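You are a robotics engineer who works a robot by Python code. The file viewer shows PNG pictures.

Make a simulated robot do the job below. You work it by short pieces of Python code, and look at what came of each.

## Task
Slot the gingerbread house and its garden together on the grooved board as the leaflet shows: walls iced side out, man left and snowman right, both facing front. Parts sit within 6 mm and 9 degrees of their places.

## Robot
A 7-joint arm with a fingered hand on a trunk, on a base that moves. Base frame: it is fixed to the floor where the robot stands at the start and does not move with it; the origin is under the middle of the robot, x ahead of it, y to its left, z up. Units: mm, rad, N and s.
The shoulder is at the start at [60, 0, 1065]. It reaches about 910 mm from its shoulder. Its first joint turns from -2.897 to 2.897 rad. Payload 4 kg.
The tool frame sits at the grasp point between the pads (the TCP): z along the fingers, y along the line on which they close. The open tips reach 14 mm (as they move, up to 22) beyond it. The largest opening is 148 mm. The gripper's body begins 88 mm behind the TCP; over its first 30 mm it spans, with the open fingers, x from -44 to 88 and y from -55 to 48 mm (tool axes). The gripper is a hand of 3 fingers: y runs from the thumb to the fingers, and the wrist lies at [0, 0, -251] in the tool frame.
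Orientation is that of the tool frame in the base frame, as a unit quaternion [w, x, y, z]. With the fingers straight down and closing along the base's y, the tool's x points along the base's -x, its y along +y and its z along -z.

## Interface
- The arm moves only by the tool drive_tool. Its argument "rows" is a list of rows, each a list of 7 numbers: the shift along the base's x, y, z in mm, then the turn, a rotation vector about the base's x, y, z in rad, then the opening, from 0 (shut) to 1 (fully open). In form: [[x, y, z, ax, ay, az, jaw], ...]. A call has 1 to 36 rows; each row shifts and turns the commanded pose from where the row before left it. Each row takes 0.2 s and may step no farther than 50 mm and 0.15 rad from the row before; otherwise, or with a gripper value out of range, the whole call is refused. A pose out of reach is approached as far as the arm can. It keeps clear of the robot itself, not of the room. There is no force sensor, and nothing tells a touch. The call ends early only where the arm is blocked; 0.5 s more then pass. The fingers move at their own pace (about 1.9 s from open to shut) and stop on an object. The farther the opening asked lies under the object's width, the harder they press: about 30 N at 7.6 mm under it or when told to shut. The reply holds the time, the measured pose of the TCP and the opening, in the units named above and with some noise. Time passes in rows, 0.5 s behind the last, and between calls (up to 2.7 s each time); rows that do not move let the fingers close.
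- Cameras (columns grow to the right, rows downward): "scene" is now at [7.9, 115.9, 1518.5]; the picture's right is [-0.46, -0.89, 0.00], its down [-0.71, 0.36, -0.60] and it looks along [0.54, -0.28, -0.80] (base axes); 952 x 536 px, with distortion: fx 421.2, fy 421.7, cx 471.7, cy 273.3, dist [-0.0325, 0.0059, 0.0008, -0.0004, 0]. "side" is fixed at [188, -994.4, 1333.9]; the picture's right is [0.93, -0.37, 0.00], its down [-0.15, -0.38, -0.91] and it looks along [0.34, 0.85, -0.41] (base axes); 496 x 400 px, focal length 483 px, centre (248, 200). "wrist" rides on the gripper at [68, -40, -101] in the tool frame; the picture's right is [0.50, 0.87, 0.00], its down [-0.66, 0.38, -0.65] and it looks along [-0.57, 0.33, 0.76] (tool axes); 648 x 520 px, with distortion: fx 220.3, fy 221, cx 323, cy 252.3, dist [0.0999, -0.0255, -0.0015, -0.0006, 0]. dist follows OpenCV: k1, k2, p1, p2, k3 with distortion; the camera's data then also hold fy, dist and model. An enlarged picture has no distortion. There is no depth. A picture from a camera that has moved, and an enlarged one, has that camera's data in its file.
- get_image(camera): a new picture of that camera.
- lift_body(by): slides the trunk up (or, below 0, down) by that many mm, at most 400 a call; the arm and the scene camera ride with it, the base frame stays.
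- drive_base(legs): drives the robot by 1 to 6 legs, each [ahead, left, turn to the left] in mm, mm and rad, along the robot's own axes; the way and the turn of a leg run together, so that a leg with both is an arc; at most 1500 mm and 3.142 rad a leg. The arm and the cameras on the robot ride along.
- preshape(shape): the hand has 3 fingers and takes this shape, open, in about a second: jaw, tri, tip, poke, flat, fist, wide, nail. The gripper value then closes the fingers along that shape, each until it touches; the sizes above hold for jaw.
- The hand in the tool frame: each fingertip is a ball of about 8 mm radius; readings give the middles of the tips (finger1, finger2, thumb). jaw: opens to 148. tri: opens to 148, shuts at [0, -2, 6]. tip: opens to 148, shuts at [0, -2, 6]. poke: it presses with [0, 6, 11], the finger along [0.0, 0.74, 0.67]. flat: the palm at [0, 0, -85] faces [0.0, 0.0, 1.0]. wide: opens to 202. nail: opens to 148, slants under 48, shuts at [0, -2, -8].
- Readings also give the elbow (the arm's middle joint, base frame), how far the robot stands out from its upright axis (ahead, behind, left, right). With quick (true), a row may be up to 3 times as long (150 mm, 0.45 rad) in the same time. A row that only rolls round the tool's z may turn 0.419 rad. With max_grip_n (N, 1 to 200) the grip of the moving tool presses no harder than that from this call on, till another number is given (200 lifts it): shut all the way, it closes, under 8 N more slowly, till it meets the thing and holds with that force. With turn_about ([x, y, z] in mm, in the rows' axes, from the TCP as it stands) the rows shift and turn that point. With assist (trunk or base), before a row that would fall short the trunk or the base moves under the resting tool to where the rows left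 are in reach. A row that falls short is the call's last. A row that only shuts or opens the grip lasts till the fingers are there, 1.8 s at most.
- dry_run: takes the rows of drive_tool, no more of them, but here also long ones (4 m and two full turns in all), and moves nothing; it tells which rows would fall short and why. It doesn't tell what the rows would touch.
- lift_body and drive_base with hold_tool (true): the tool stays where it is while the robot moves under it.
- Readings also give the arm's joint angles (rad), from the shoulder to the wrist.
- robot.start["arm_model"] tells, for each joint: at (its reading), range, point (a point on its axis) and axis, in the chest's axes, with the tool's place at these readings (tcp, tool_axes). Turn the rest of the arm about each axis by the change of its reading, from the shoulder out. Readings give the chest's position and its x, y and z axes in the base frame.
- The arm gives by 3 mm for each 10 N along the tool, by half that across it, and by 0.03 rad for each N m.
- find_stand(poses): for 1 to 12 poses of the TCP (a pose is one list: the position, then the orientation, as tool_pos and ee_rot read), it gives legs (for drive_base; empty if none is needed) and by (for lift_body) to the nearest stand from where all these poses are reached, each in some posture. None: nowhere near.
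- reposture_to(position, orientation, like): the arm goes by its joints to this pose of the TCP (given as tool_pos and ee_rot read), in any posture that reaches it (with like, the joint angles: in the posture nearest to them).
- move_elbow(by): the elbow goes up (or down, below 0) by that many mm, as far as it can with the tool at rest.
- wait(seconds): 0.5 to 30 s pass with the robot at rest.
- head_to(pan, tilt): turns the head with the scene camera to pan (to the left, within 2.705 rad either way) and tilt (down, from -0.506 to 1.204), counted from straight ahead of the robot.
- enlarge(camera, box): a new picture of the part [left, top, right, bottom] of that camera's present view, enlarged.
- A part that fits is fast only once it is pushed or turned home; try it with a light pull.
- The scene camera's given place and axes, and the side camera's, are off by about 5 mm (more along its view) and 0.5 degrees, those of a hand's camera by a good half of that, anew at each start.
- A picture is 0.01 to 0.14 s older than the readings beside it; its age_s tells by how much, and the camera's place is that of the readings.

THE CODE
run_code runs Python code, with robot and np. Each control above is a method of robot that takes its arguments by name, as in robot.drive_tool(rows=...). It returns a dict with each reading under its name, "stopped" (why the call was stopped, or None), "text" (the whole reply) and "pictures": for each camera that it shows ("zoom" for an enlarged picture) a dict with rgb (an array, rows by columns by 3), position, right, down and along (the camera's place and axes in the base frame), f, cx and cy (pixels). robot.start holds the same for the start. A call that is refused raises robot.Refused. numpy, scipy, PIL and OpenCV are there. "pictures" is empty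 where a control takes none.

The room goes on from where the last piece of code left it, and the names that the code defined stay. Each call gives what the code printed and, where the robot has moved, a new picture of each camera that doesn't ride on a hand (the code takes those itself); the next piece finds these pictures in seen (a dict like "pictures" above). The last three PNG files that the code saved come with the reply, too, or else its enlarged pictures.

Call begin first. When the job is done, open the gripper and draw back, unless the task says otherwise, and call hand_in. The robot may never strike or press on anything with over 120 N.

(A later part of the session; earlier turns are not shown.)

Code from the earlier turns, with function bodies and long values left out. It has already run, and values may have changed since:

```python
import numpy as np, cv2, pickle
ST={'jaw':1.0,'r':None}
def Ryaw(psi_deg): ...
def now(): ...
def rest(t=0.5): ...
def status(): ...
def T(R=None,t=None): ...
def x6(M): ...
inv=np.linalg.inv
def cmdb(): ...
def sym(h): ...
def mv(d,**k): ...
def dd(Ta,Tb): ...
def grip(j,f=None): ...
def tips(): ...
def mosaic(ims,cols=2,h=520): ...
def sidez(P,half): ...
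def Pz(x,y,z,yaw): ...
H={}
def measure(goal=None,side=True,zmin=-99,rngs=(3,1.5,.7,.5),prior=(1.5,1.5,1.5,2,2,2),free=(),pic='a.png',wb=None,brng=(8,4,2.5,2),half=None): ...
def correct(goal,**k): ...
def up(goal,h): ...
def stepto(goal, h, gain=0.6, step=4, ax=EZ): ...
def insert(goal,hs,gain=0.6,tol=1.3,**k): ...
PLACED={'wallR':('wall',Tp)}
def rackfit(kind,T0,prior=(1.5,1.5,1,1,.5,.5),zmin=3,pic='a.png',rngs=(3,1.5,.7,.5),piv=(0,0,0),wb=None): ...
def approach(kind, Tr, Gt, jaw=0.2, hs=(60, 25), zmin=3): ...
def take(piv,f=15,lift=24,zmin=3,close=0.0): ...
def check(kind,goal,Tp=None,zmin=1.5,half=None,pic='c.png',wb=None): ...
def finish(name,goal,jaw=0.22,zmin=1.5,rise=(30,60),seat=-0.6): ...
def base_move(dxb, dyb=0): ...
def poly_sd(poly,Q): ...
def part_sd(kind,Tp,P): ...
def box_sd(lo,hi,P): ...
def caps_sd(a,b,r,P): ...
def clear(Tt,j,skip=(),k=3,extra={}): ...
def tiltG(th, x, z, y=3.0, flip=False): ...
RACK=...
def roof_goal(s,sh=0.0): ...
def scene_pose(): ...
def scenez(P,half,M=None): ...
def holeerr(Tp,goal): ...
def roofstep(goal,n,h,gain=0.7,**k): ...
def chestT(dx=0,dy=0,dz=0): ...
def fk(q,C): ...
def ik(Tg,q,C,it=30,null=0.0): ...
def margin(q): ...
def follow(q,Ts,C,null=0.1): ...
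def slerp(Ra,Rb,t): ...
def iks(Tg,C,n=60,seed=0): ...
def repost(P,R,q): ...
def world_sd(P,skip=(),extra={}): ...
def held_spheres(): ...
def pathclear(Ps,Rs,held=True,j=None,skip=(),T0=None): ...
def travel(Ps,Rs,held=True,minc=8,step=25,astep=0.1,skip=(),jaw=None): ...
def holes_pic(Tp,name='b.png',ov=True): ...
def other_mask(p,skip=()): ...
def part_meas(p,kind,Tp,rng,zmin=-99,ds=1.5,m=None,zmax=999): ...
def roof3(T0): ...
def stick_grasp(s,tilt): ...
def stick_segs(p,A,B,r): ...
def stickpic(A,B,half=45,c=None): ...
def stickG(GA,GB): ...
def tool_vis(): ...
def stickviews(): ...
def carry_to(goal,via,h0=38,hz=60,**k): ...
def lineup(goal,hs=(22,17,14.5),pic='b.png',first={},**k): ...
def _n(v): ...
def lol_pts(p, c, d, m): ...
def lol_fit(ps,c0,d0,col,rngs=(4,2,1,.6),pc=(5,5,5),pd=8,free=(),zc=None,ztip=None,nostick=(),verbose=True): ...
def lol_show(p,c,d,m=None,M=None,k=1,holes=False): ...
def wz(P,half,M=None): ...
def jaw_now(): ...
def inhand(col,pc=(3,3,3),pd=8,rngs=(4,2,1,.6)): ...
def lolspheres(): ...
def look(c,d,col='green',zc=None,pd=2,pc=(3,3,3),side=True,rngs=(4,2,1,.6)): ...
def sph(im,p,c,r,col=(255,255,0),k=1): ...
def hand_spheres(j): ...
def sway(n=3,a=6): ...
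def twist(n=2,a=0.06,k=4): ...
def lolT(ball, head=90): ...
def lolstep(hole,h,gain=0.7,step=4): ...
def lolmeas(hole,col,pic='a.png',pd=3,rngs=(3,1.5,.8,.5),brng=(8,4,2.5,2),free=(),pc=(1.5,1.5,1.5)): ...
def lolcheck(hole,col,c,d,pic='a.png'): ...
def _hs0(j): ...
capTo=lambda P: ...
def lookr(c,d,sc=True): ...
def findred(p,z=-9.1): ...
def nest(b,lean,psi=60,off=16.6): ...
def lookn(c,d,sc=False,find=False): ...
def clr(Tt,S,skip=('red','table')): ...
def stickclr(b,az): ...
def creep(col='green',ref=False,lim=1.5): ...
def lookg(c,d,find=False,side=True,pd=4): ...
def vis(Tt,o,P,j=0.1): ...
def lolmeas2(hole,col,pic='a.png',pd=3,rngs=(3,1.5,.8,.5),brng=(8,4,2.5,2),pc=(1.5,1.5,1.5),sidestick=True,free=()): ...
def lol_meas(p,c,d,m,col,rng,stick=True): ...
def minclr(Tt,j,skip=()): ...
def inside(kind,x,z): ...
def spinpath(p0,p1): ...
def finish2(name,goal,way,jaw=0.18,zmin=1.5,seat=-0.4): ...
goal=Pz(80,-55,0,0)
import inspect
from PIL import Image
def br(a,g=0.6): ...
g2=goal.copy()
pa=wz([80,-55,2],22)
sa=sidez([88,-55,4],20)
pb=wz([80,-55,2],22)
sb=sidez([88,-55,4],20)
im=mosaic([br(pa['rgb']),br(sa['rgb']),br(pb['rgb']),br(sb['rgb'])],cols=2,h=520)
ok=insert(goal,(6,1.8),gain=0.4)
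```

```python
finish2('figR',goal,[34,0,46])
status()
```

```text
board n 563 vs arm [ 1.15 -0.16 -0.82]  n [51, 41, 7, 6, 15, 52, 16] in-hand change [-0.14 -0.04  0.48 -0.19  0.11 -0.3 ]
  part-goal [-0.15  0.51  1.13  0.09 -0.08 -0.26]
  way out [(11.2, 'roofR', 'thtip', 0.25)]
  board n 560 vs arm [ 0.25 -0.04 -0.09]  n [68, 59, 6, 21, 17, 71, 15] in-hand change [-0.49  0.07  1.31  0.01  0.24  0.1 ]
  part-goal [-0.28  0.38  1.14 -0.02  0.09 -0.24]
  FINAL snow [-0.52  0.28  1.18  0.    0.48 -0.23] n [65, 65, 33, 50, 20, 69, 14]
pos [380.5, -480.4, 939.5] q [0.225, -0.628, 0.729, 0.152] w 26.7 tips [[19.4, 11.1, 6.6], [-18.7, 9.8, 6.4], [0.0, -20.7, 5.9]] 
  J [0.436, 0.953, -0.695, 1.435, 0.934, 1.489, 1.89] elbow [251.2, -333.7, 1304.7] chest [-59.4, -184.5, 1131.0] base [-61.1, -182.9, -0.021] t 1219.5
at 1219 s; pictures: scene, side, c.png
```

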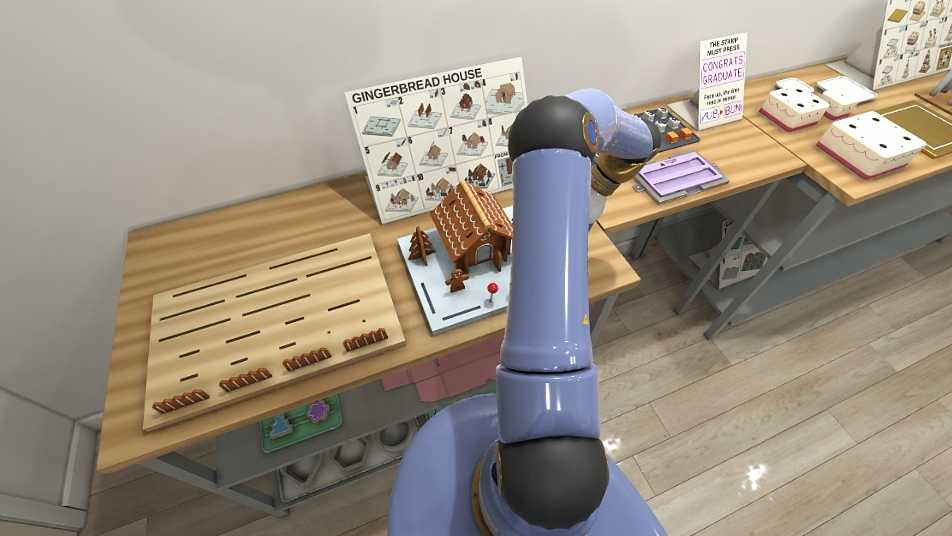

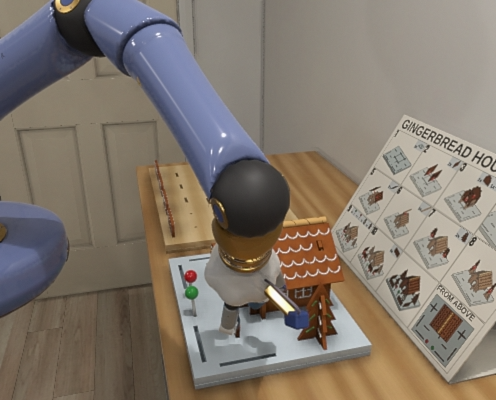

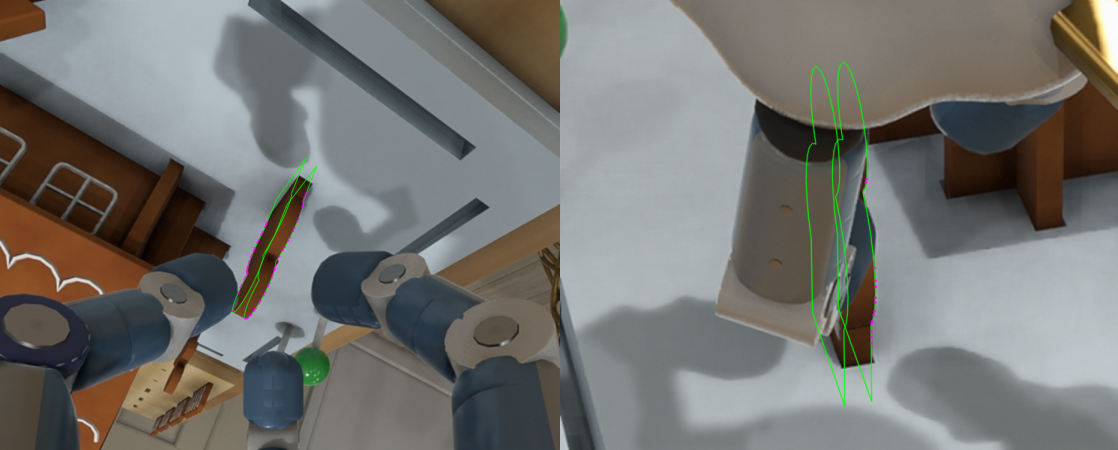

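```python
FG={'ffL':Pz(-92,-112,0,0),'ffR':Pz(92,-112,0,0),'sfL':Pz(-144,-52,0,-90),'sfR':Pz(144,-52,0,90)}
for n,g in FG.items():
    ex={m:('fence',gg) for m,gg in FG.items() if m!=n}
    for flip in (False,True):
        for th in (0,):
          for x in (0,):
            Gt=tiltG(th,x,21,flip=flip)
            print(n,'flip',flip,'open',clear(g@Gt,0.19,extra=ex,k=3),'| up14',clear(up(g,14)@Gt,0.05,extra=ex,k=1),'| up40',clear(up(g,40)@Gt,0.19,extra=ex,k=1))
for f in RACK:
    for flip in (False,True):
        print(f,flip,clear(RACK[f][1]@tiltG(0,0,21,flip=flip),0.19,skip=(f,)))
print({k:x6(v[1]) for k,v in RACK.items()})
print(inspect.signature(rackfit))
```

```text
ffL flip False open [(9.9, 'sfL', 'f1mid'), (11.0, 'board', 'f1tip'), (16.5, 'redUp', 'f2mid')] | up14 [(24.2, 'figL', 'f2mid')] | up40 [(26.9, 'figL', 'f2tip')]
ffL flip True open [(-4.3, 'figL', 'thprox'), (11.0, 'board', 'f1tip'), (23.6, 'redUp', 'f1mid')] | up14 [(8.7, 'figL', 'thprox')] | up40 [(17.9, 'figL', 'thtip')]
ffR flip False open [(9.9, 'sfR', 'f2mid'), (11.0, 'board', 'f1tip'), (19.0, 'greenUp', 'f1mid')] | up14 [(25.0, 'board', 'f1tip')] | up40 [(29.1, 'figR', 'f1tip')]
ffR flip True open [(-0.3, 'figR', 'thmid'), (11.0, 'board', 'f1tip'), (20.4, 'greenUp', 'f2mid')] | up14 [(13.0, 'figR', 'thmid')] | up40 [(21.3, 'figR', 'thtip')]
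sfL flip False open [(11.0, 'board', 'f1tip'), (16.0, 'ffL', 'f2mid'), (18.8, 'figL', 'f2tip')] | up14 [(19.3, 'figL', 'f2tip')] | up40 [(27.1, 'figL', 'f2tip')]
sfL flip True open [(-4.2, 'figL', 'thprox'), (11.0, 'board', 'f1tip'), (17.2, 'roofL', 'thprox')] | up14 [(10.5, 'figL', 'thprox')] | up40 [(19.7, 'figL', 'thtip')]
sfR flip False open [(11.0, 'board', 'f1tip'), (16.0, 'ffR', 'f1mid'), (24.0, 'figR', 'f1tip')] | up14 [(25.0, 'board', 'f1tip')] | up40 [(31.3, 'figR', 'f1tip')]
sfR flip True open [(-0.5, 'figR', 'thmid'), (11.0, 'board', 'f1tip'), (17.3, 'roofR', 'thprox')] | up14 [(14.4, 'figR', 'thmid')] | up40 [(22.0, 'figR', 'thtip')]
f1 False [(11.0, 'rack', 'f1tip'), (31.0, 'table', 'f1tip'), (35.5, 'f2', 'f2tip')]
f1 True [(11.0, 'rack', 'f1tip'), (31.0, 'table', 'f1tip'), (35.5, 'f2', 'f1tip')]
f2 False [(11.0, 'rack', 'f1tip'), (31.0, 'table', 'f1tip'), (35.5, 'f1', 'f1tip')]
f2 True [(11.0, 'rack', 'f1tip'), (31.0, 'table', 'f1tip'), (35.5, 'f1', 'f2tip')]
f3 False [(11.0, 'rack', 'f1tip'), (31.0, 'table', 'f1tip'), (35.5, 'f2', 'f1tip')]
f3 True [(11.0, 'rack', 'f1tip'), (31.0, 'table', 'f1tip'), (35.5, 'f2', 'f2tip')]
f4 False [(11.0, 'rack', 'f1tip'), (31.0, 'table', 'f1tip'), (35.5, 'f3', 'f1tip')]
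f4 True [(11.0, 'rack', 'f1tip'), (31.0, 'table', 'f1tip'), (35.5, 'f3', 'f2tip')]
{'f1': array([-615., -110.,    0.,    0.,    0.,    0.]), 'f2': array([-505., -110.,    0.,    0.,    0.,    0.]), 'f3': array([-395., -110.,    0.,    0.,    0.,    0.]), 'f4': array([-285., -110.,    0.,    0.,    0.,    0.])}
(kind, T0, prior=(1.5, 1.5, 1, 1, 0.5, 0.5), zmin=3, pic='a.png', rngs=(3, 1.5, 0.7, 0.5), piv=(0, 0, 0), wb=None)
at 1219 s; pictures: none, as the robot has not moved
```

```python
ST['cmd']=now()
C0=cmdb(); print(x6(C0))
Gt=tiltG(0,0,21)
q=np.array(ST['r']['joints'] if 'joints' in ST['r'] else ST['r'][[k for k in ST['r'] if 'joint' in k][0]])
Ps=[C0[:3,3]+[10,-10,50],np.array([110,-150,170.]),np.array([-60,-170,170.]),np.array([-285,-113,120.])]
Rs=[C0[:3,:3],Ryaw(-70),Ryaw(10),Ryaw(90)]
print(pathclear(Ps,Rs,False,0.2))
m,o=follow(q,[T(R,P) for P,R in zip(Ps,Rs)],chestT()); print(m,np.round(o,2))
q1=o[-1]
for f,n in (('f4','sfR'),('f3','ffR'),('f2','ffL'),('f1','sfL')):
    a=RACK[f][1]@Gt; b=FG[n]@Gt
    m,o=follow(q1,[up(a,80),a,up(a,80),T(slerp(a[:3,:3],b[:3,:3],0.5),[(a[0,3]+b[0,3])/2,-170,120]),up(b,80),b],chestT()); print(f,n,round(m,2),np.round(o[1],2) if len(o)>1 else '',np.round(o[-1],2))
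```

```text
[ 118.77  -59.19   80.95 -169.49    1.93   47.44]
[(35.8, 'figR', 'f2tip', 0.25), (73.8, 'figR', 'thtip', 0.14), (104.7, 'greenUp', 'thtip', 0.38), (69.5, 'f4', 'f1tip', 1.0)]
0.28881904181397955 [[ 0.45  0.87 -0.73  1.41  0.88  1.57  1.92]
 [-0.09  0.42 -1.01  1.97  0.43  0.98  1.78]
 [-0.45  0.03 -0.78  2.27  0.03  0.84  1.15]
 [-0.61  0.35 -0.35  2.05  0.17  0.77  0.27]]
f4 sfR 0.22 [-0.53  0.57 -0.27  2.07  0.28  0.54  0.16] [ 0.52  0.76 -0.21  1.66  0.21  0.74 -2.29]
f3 ffR 0.21 [-0.72  0.67 -0.25  1.86  0.25  0.65  0.43] [ 0.28  0.65 -0.45  1.98  0.46  0.62 -0.93]
f2 ffL 0.32 [-0.86  0.83 -0.23  1.53  0.24  0.81  0.64] [-0.12  0.52 -0.37  2.2   0.39  0.49 -0.45]
f1 sfL 0.48 [-0.93  1.07 -0.23  1.03  0.23  1.07  0.81] [-0.4   0.68 -0.59  1.99  0.6   0.66  1.1 ]
at 1219 s; pictures: none, as the robot has not moved
```

```python
ST['mask']=None
travel(Ps,Rs,held=False,jaw=0.2)
approach('fence',RACK['f4'][1],Gt,jaw=0.19,hs=(60,36),zmin=3)
status()
```

```text
path [(35.8, 'figR', 'f2tip', 0.25), (73.8, 'figR', 'thtip', 0.14), (104.7, 'greenUp', 'thtip', 0.38), (69.5, 'f4', 'f1tip', 1.0)] every row is in reach
  rackfit n [81, 75, 36] part [-0.12  0.05  0.24  0.08 -0.26  0.04]
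  above [-2.77  0.91 36.32  0.14 -0.34 -0.05]
  rackfit n [44, 46, 8] part [ 0.26  0.7   0.98  0.23 -0.14 -0.02]
  at [ 1.39 -0.63 -1.25 -0.26  0.21 -0.06]
  rackfit n [58, 57, 10] part [ 0.01  0.74 -0.19  0.19 -0.15  0.03]
  at [-0.33  0.44  0.21  0.22  0.08 -0.07]
pos [385.8, -73.4, 885.5] q [0.001, 0.75, 0.661, 0.002] w 27.6 tips [[18.8, 11.4, 5.7], [-19.8, 11.0, 5.6], [0.4, -22.2, 6.0]] 
  J [-0.524, 0.569, -0.264, 2.075, 0.281, 0.527, 0.166] elbow [186.1, -92.9, 1402.4] chest [-58.6, -184.1, 1134.0] base [-61.1, -182.9, -0.021] t 1234.6
at 1235 s; pictures: scene, side, a.png
```

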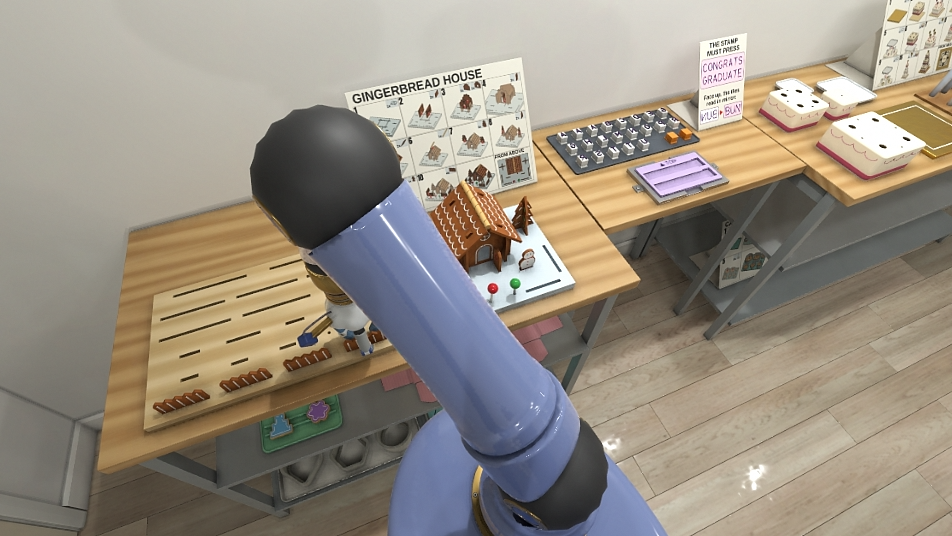

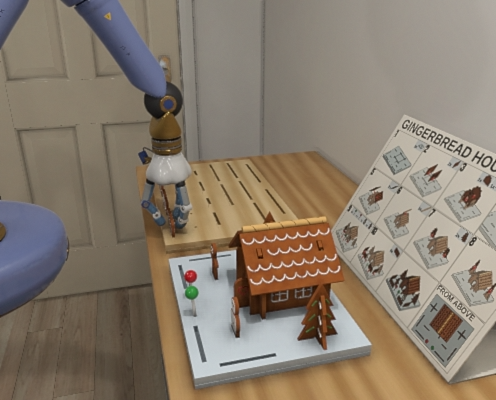

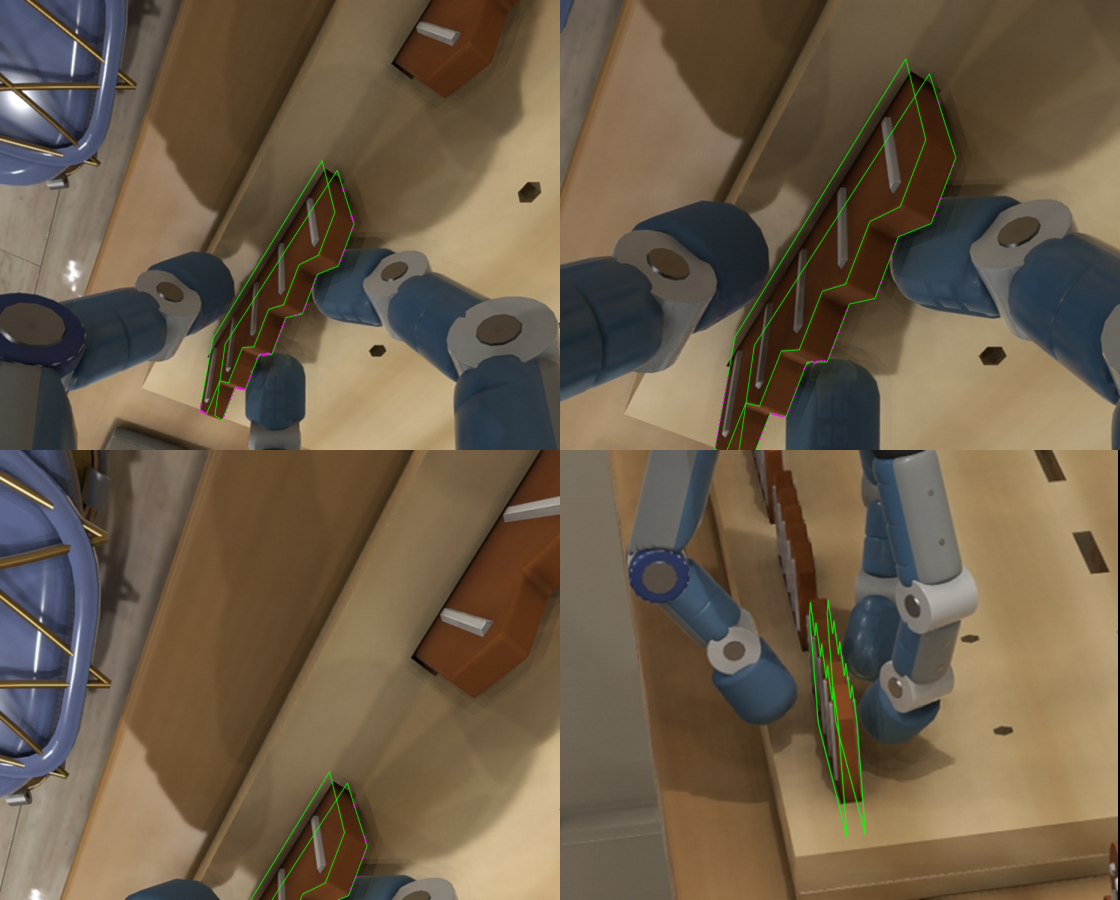

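```python
take((0,0,21),f=12,zmin=3)
print(x6(inv(H['G'])), x6(Gt))
```

```text
w 4.9 [[6.1, 5.3, 4.8], [-5.6, 4.9, 4.9], [0.1, -11.9, 5.8]]
  rackfit n [60, 46, 11] part [ 0.44  0.07  0.54  1.22  0.24 -0.14]
w 5.0 [[6.1, 5.3, 4.8], [-5.6, 4.9, 4.9], [0.1, -11.9, 5.8]]
  rackfit n [107, 99, 60] part [-0.33  0.17  0.34  0.93  0.1   0.28]
[ -0.52   4.27  26.17   0.37 179.86  -3.32] [  0.   3.  27.   0. 180.   0.]
at 1240 s; pictures: scene, side, a.png
```

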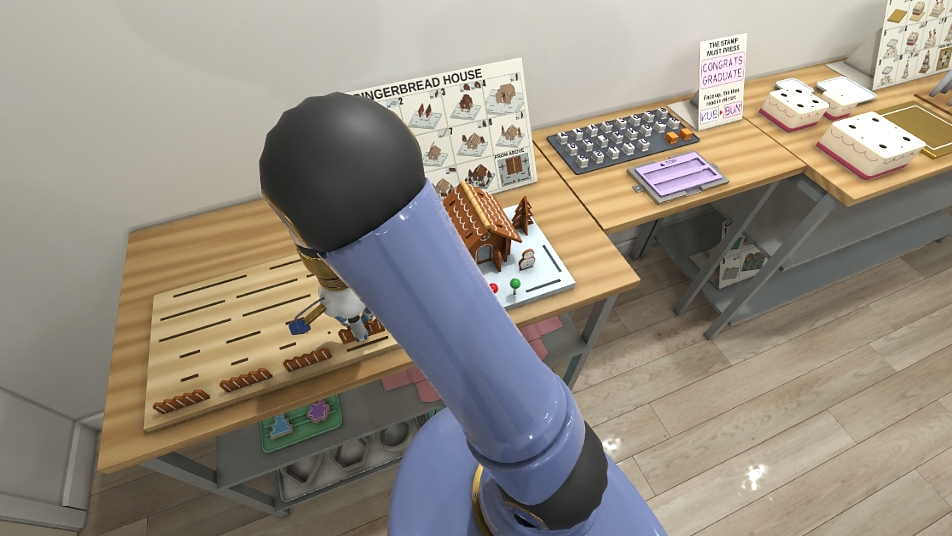

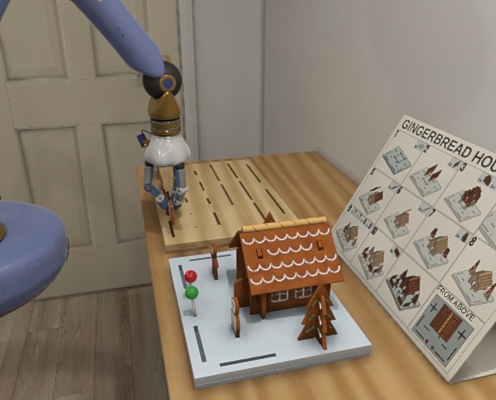

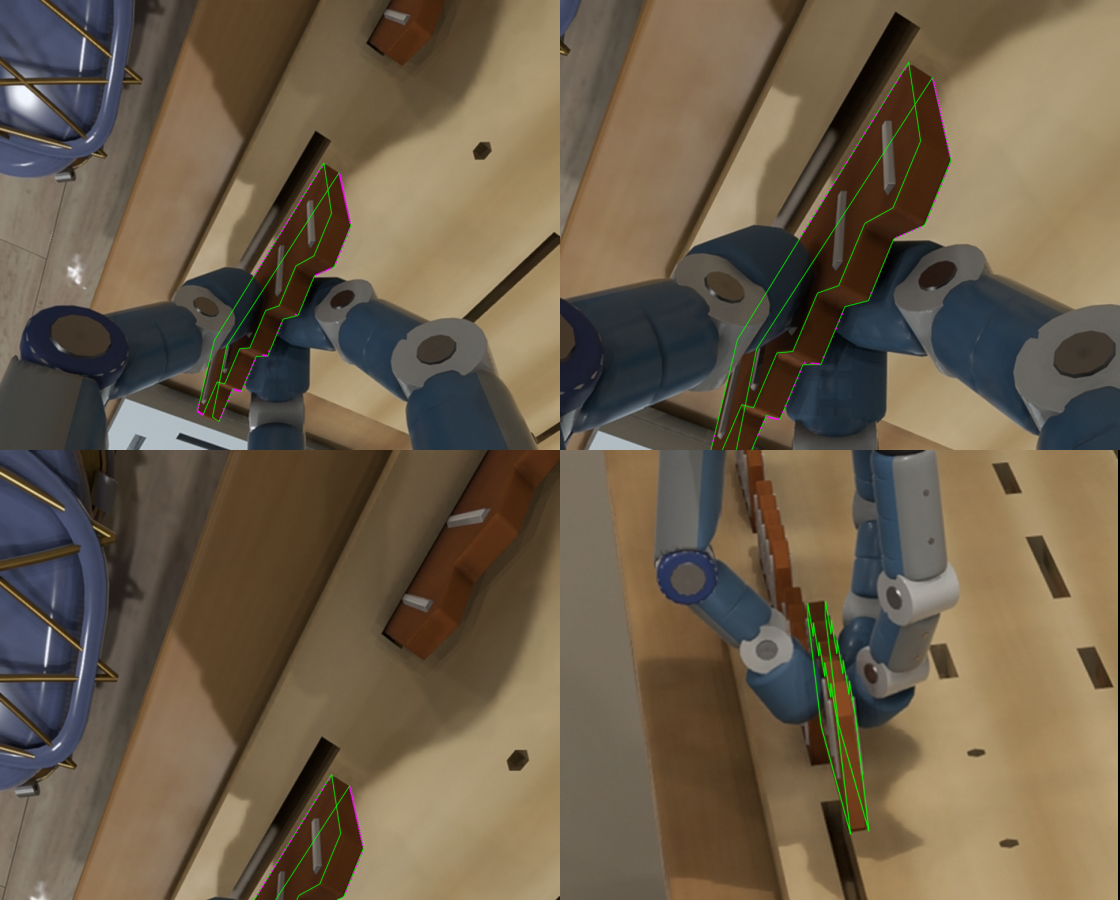

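```python
del RACK['f4']; goal=FG['ffR']
carry_to(goal,[(-150,-140,135),(60,-135,135)],h0=38,hz=60)
ST['mask']=(); lineup(goal)
```

```text
path [(35.7, 'f3', 'HELD', 0.2), (81.3, 'f3', 'HELD', 0.09), (49.4, 'greenUp', 'HELD', 1.0), (41.4, 'greenUp', 'HELD', 0.67), (17.7, 'greenUp', 'HELD', 0.8)] every row is in reach
  board n 452 vs arm [0.39 1.14 0.51]  n [112, 99, 59, 19, 67, 110, 98] in-hand change [ 0.04  0.26  0.09  0.67 -0.12 -0.01]
  part-goal [ 2.4   3.08 38.76  1.09 -0.14 -0.18]
  board n 201 vs arm [0.04 0.12 1.31]  n [92, 94, 55, 4, 56, 80, 60] in-hand change [ 0.05  0.07 -0.07  0.06 -0.01  0.02]
  part-goal [-1.99 -1.01 20.55 -0.24 -0.03 -0.12]
  board n 202 vs arm [-0.4   0.8   1.21]  n [112, 102, 59, 20, 68, 114, 96] in-hand change [-0.08 -0.07  0.05 -0.13  0.08  0.07]
  part-goal [-0.25 -1.17 16.1  -0.35  0.02 -0.07]
  board n 186 vs arm [-0.25  0.67  0.  ]  n [113, 100, 59, 20, 68, 101, 96] in-hand change [-0.01 -0.02  0.04  0.07  0.02 -0.08]
  part-goal [-0.03  0.32 14.62  0.37  0.27  0.37]
at 1251 s; pictures: scene, side, b.png
```

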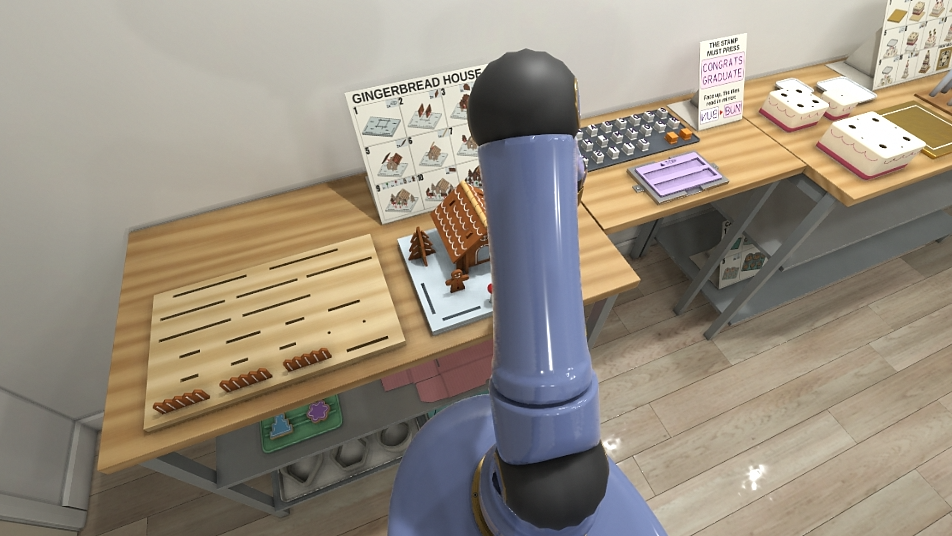

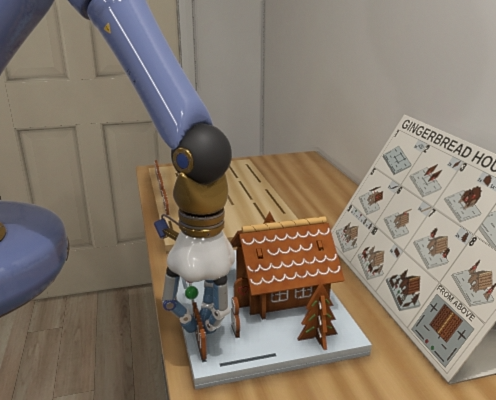

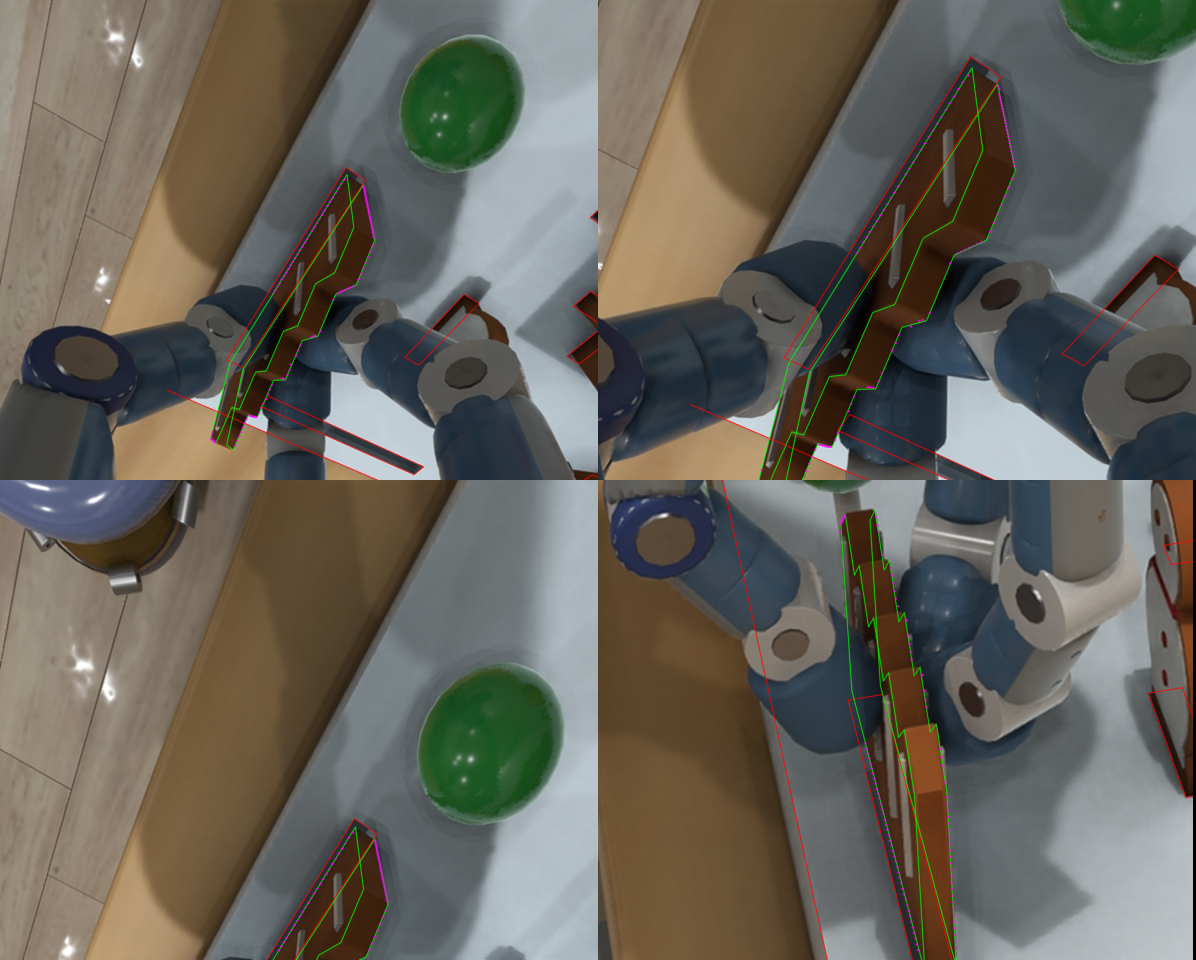

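```python
ok=insert(goal,(10,6,1.5),gain=0.5)
print(ok)
if ok: finish('ffR',goal,jaw=0.19,rise=(36,50))
```

```text
board n 179 vs arm [ 0.03 -0.52 -0.11]  n [80, 67, 31, 4, 46, 78, 56] in-hand change [ 0.06  0.07 -0.04  0.09 -0.05 -0.01]
  part-goal [ 0.78  0.07 10.44  0.27 -0.24 -0.16]
  board n 132 vs arm [-0.85 -0.64  0.04]  n [76, 60, 28, 4, 43, 75, 56] in-hand change [-0.04 -0.08  0.03 -0.12  0.   -0.02]
  part-goal [ 0.82  0.15  6.46  0.22 -0.27 -0.09]
  board n 151 vs arm [-0.48  0.68  0.99]  n [73, 57, 25, 4, 37, 70, 53] in-hand change [ 0.24  0.35 -0.19  0.53 -0.12  0.16]
  part-goal [ 0.03 -0.28  1.36  0.22 -0.15 -0.02]
True
  board n 152 vs arm [0.39 0.24 0.88]  n [72, 56, 24, 4, 37, 69, 50] in-hand change [-0.08 -0.14  0.22 -0.23 -0.01 -0.  ]
  part-goal [-0.08 -0.36  0.84 -0.02 -0.15 -0.03]
  board n 189 vs arm [0.15 0.3  0.28]  n [76, 67, 24, 6, 44, 72, 55] in-hand change [ 0.11  0.31  1.1   0.05 -0.04 -0.03]
  part-goal [-0.02  0.02  0.81  0.02 -0.17 -0.06]
  FINAL fence [-1.1   0.33  2.71 -1.17  0.82 -0.6 ] n [91, 86, 73, 42, 59, 91, 25]
at 1260 s; pictures: scene, side, a.png, c.png
```

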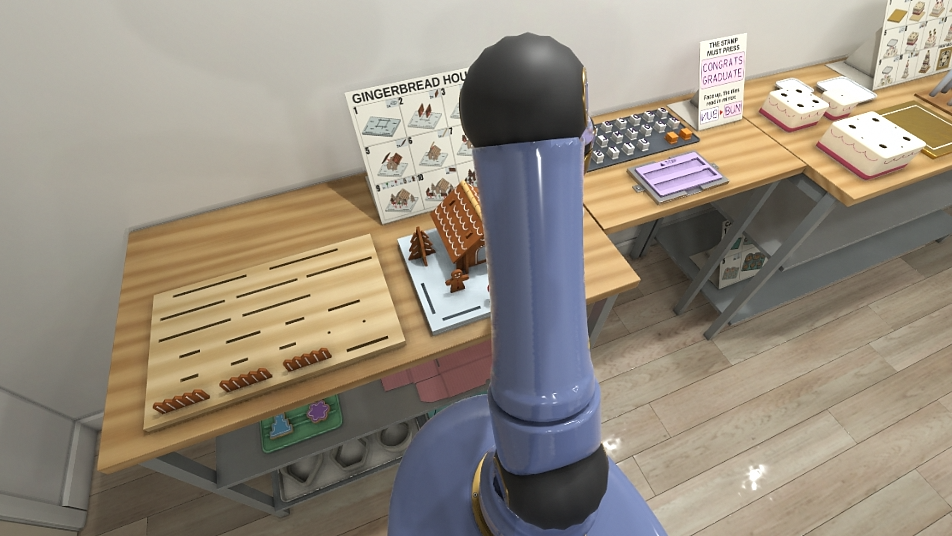

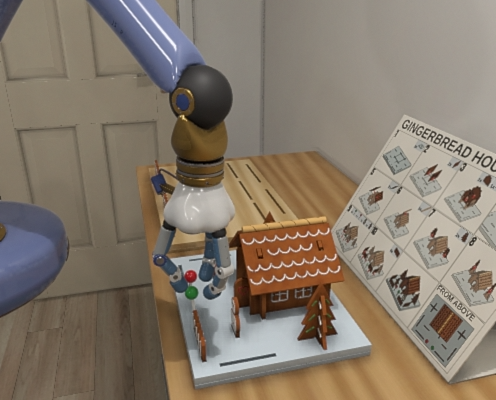

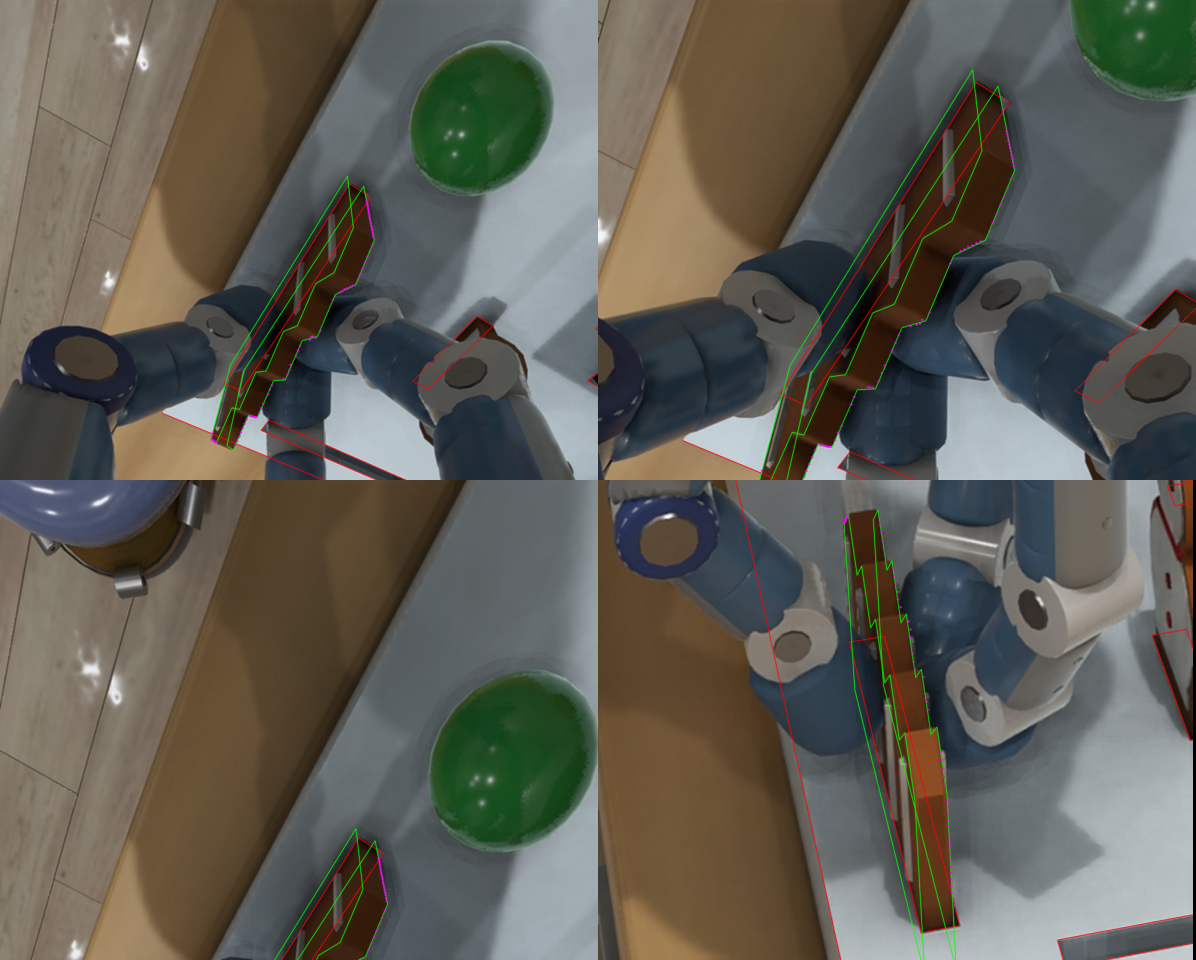

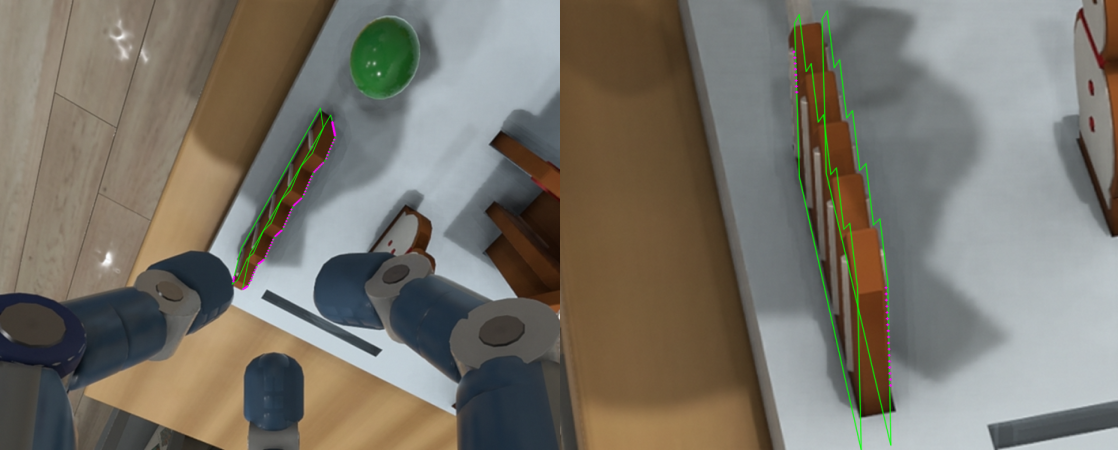

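```python
PLACED['ffR']=('fence',up(FG['ffR'],0.8))
ST['mask']=None; ST['cmd']=now()
C0=cmdb()
travel([np.array([C0[0,3],-135,140.]),np.array([-150,-140,140.]),np.array([-395,-113,110.])],[Ryaw(90)]*3,held=False,jaw=0.2)
approach('fence',RACK['f3'][1],Gt,jaw=0.19,hs=(60,36),zmin=3)
```

```text
path [(62.5, 'figR', 'f1tip', 0.33), (71.7, 'greenUp', 'f1tip', 0.2), (59.5, 'f3', 'f1tip', 1.0)] every row is in reach
  rackfit n [82, 78, 38] part [ 0.65 -0.33 -0.22  0.01 -0.21 -0.03]
  above [ 1.89  1.35 35.62  0.22 -0.15  0.19]
  rackfit n [45, 54, 13] part [0.11 0.31 0.19 0.12 0.02 0.  ]
  at [-0.23  0.93 -0.81 -0.29  0.   -0.26]
  rackfit n [49, 52, 10] part [1.09 0.53 0.55 0.22 0.04 0.03]
  at [ 0.23 -0.31 -0.08  0.27 -0.18  0.26]
at 1272 s; pictures: scene, side, a.png
```

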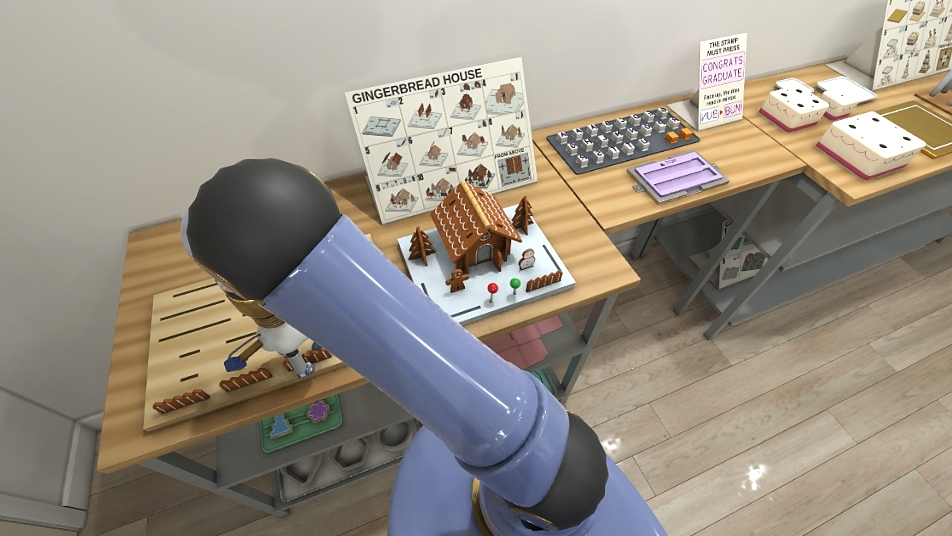

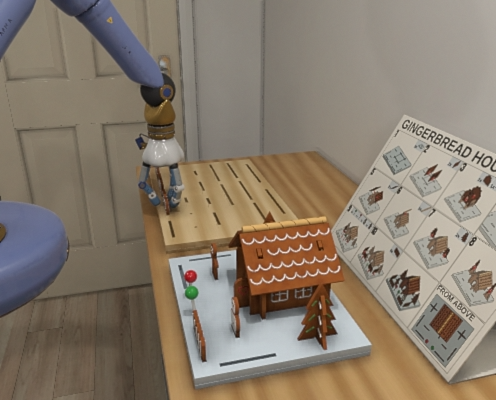

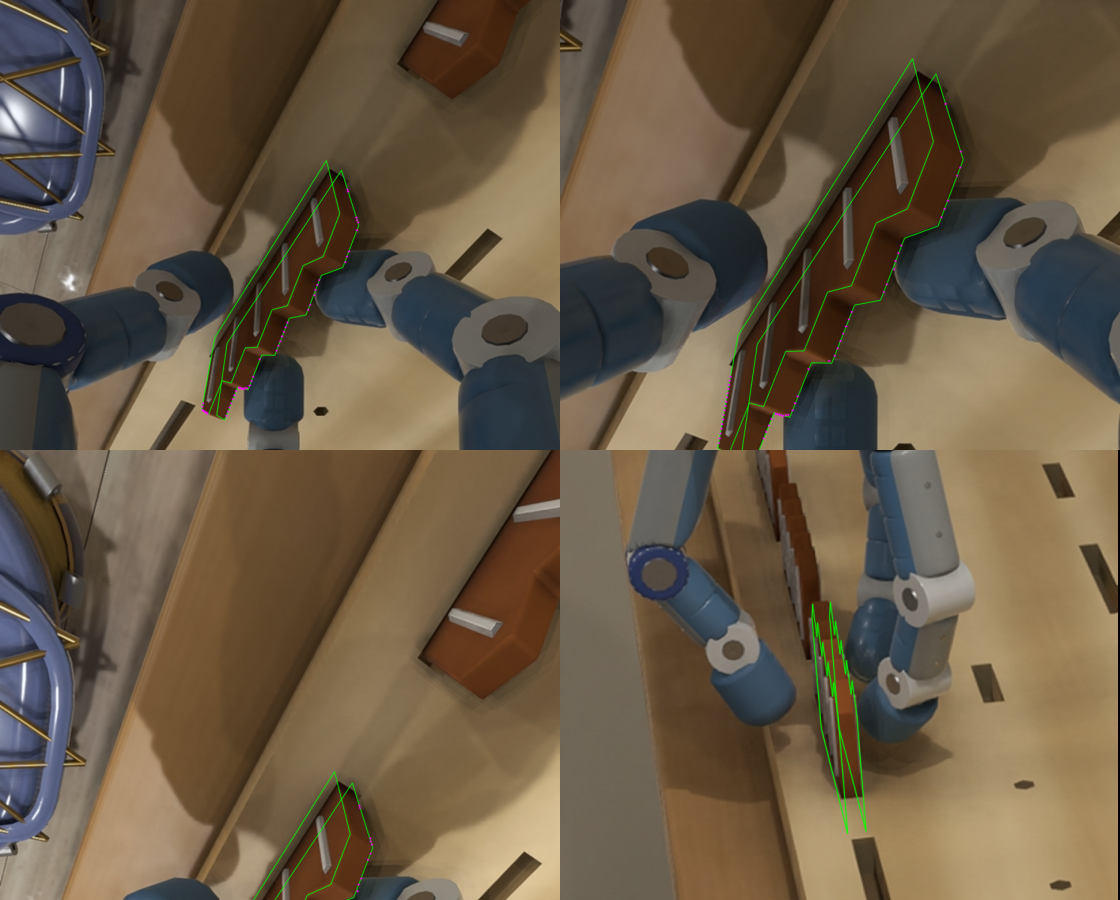

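```python
take((0,0,21),f=12,zmin=3)
e=dd(inv(H['G']),Gt); print('grasp err',e)
assert abs(e[:3]).max()<3 and abs(e[3:]).max()<5
del RACK['f3']; goal=FG['ffL']
carry_to(goal,[(-250,-130,130),(-110,-120,130)],h0=38,hz=60)
ST['mask']=(); lineup(goal)
```

```text
w 7.5 [[5.2, 4.8, 4.1], [-6.5, 5.3, 3.4], [0.0, -12.0, 6.0]]
  rackfit n [57, 46, 12] part [ 0.97 -0.14  0.59  1.38  0.2  -0.28]
w 7.3 [[6.9, 5.0, 4.6], [-6.5, 5.3, 3.4], [0.0, -12.0, 6.0]]
  rackfit n [107, 100, 59] part [-0.53  0.49  0.68  2.25  0.08  0.78]
grasp err [-0.33  1.07 -1.56 -3.59 -0.51 -0.27]
  path [(36.1, 'f2', 'HELD', 0.2), (79.2, 'f2', 'HELD', 0.08), (61.2, 'redUp', 'HELD', 1.0), (43.3, 'redUp', 'HELD', 1.0), (17.9, 'redUp', 'HELD', 0.8)] every row is in reach
  board n 759 vs arm [-0.57 -0.66 -0.53]  n [101, 97, 59, 18, 68, 97, 98] in-hand change [ 0.18  0.18 -0.2   0.39 -0.15 -0.32]
  part-goal [ 1.11  0.54 38.55  0.68 -0.15 -0.13]
  board n 502 vs arm [-0.99 -0.04 -1.66]  n [105, 89, 49, 18, 58, 104, 76] in-hand change [ 0.16  0.1  -0.26  0.09 -0.08 -0.11]
  part-goal [ 0.38  0.04 22.16 -0.14  0.08 -0.23]
  board n 516 vs arm [-0.94 -0.97 -2.04]  n [109, 92, 58, 16, 68, 109, 65] in-hand change [-0.17 -0.07  0.22 -0.03  0.12  0.11]
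  part-goal [-0.46  1.23 16.64  0.28 -0.03  0.22]
  board n 474 vs arm [ 0.26 -0.62 -1.18]  n [107, 97, 59, 16, 67, 78, 74] in-hand change [-0.08 -0.07  0.1  -0.05  0.06  0.01]
  part-goal [-0.04 -0.08 14.8   0.16  0.09  0.22]
at 1288 s; pictures: scene, side, a.png, b.png
```

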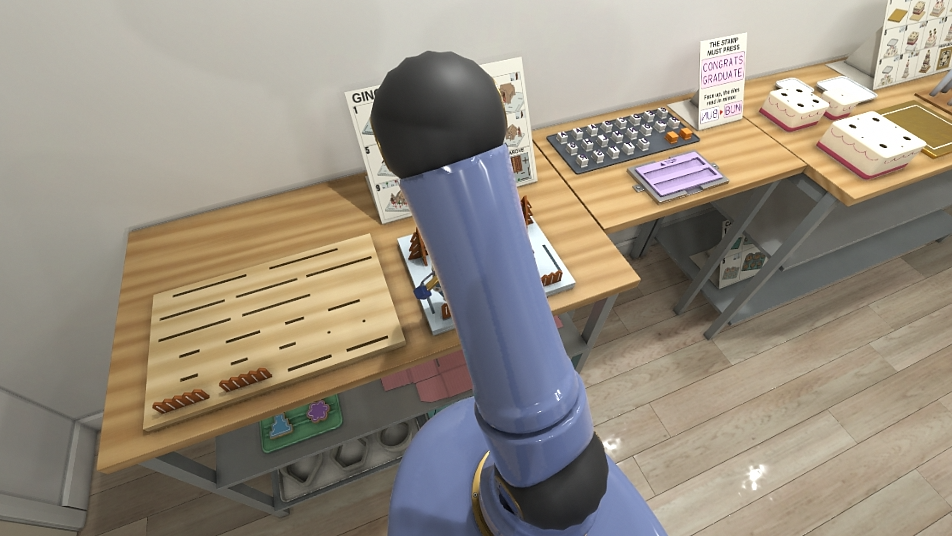

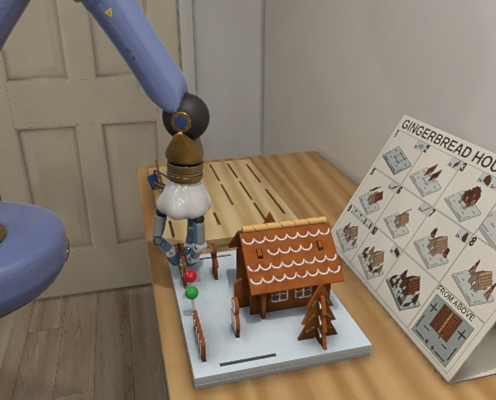

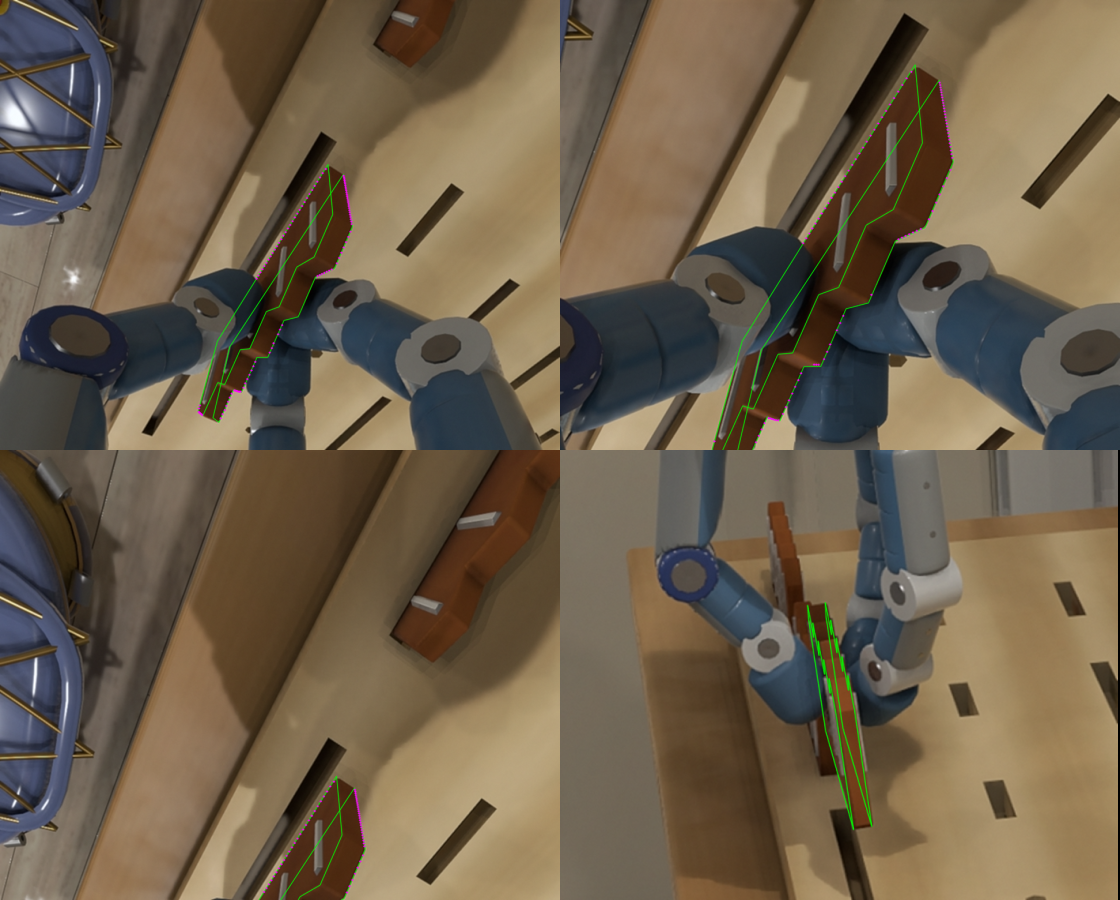

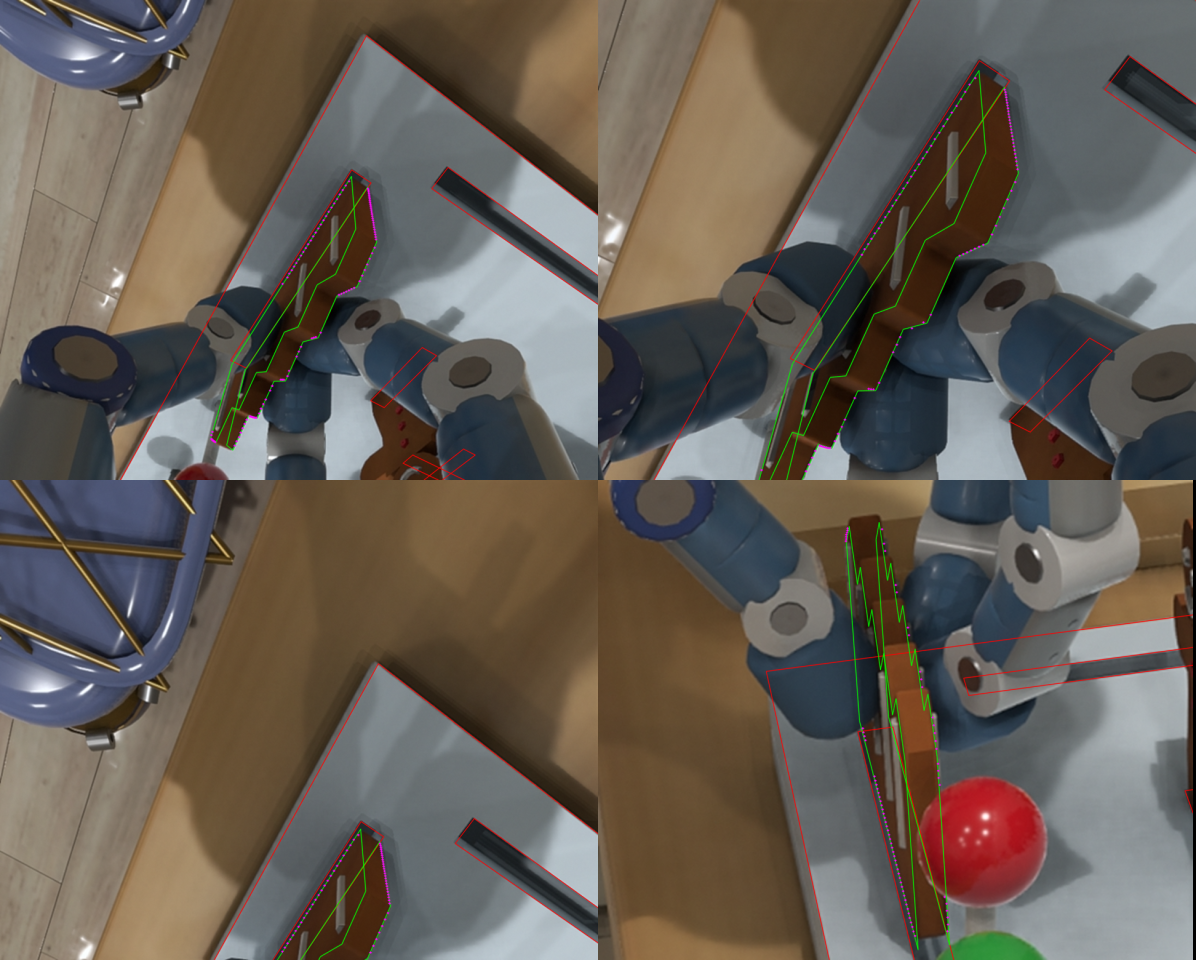

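```python
c=clear(goal@inv(H['G']),0.19); print(c); assert c[0][0]>5
ok=insert(goal,(10,6,1.5),gain=0.5)
print(ok)
if ok: finish('ffL',goal,jaw=0.19,rise=(36,50),seat=-0.3)
```

```text
[(8.6, 'board', 'f1tip'), (17.9, 'redUp', 'f2mid'), (18.0, 'figL', 'f2mid')]
  board n 480 vs arm [-0.46 -0.35 -1.67]  n [79, 58, 31, 3, 45, 73, 21] in-hand change [-0.05 -0.    0.08  0.03  0.05  0.04]
  part-goal [-0.25  0.03  9.06  0.21  0.12  0.27]
  board n 469 vs arm [-1.68 -0.86 -1.92]  n [71, 55, 28, 4, 43, 73, 32] in-hand change [ 0.07 -0.03 -0.12 -0.1  -0.12  0.04]
  part-goal [-0.4  -0.18  6.71 -0.36  0.17 -0.17]
  board n 399 vs arm [ 0.13 -0.67 -1.49]  n [72, 55, 25, 4, 40, 71, 33] in-hand change [ 1.12  0.63 -0.88  0.53 -1.31 -0.25]
  part-goal [ 0.4   0.91  0.84  0.12 -1.11 -0.42]
CHECK at 1.5
False
at 1291 s; pictures: scene, side, a.png
```

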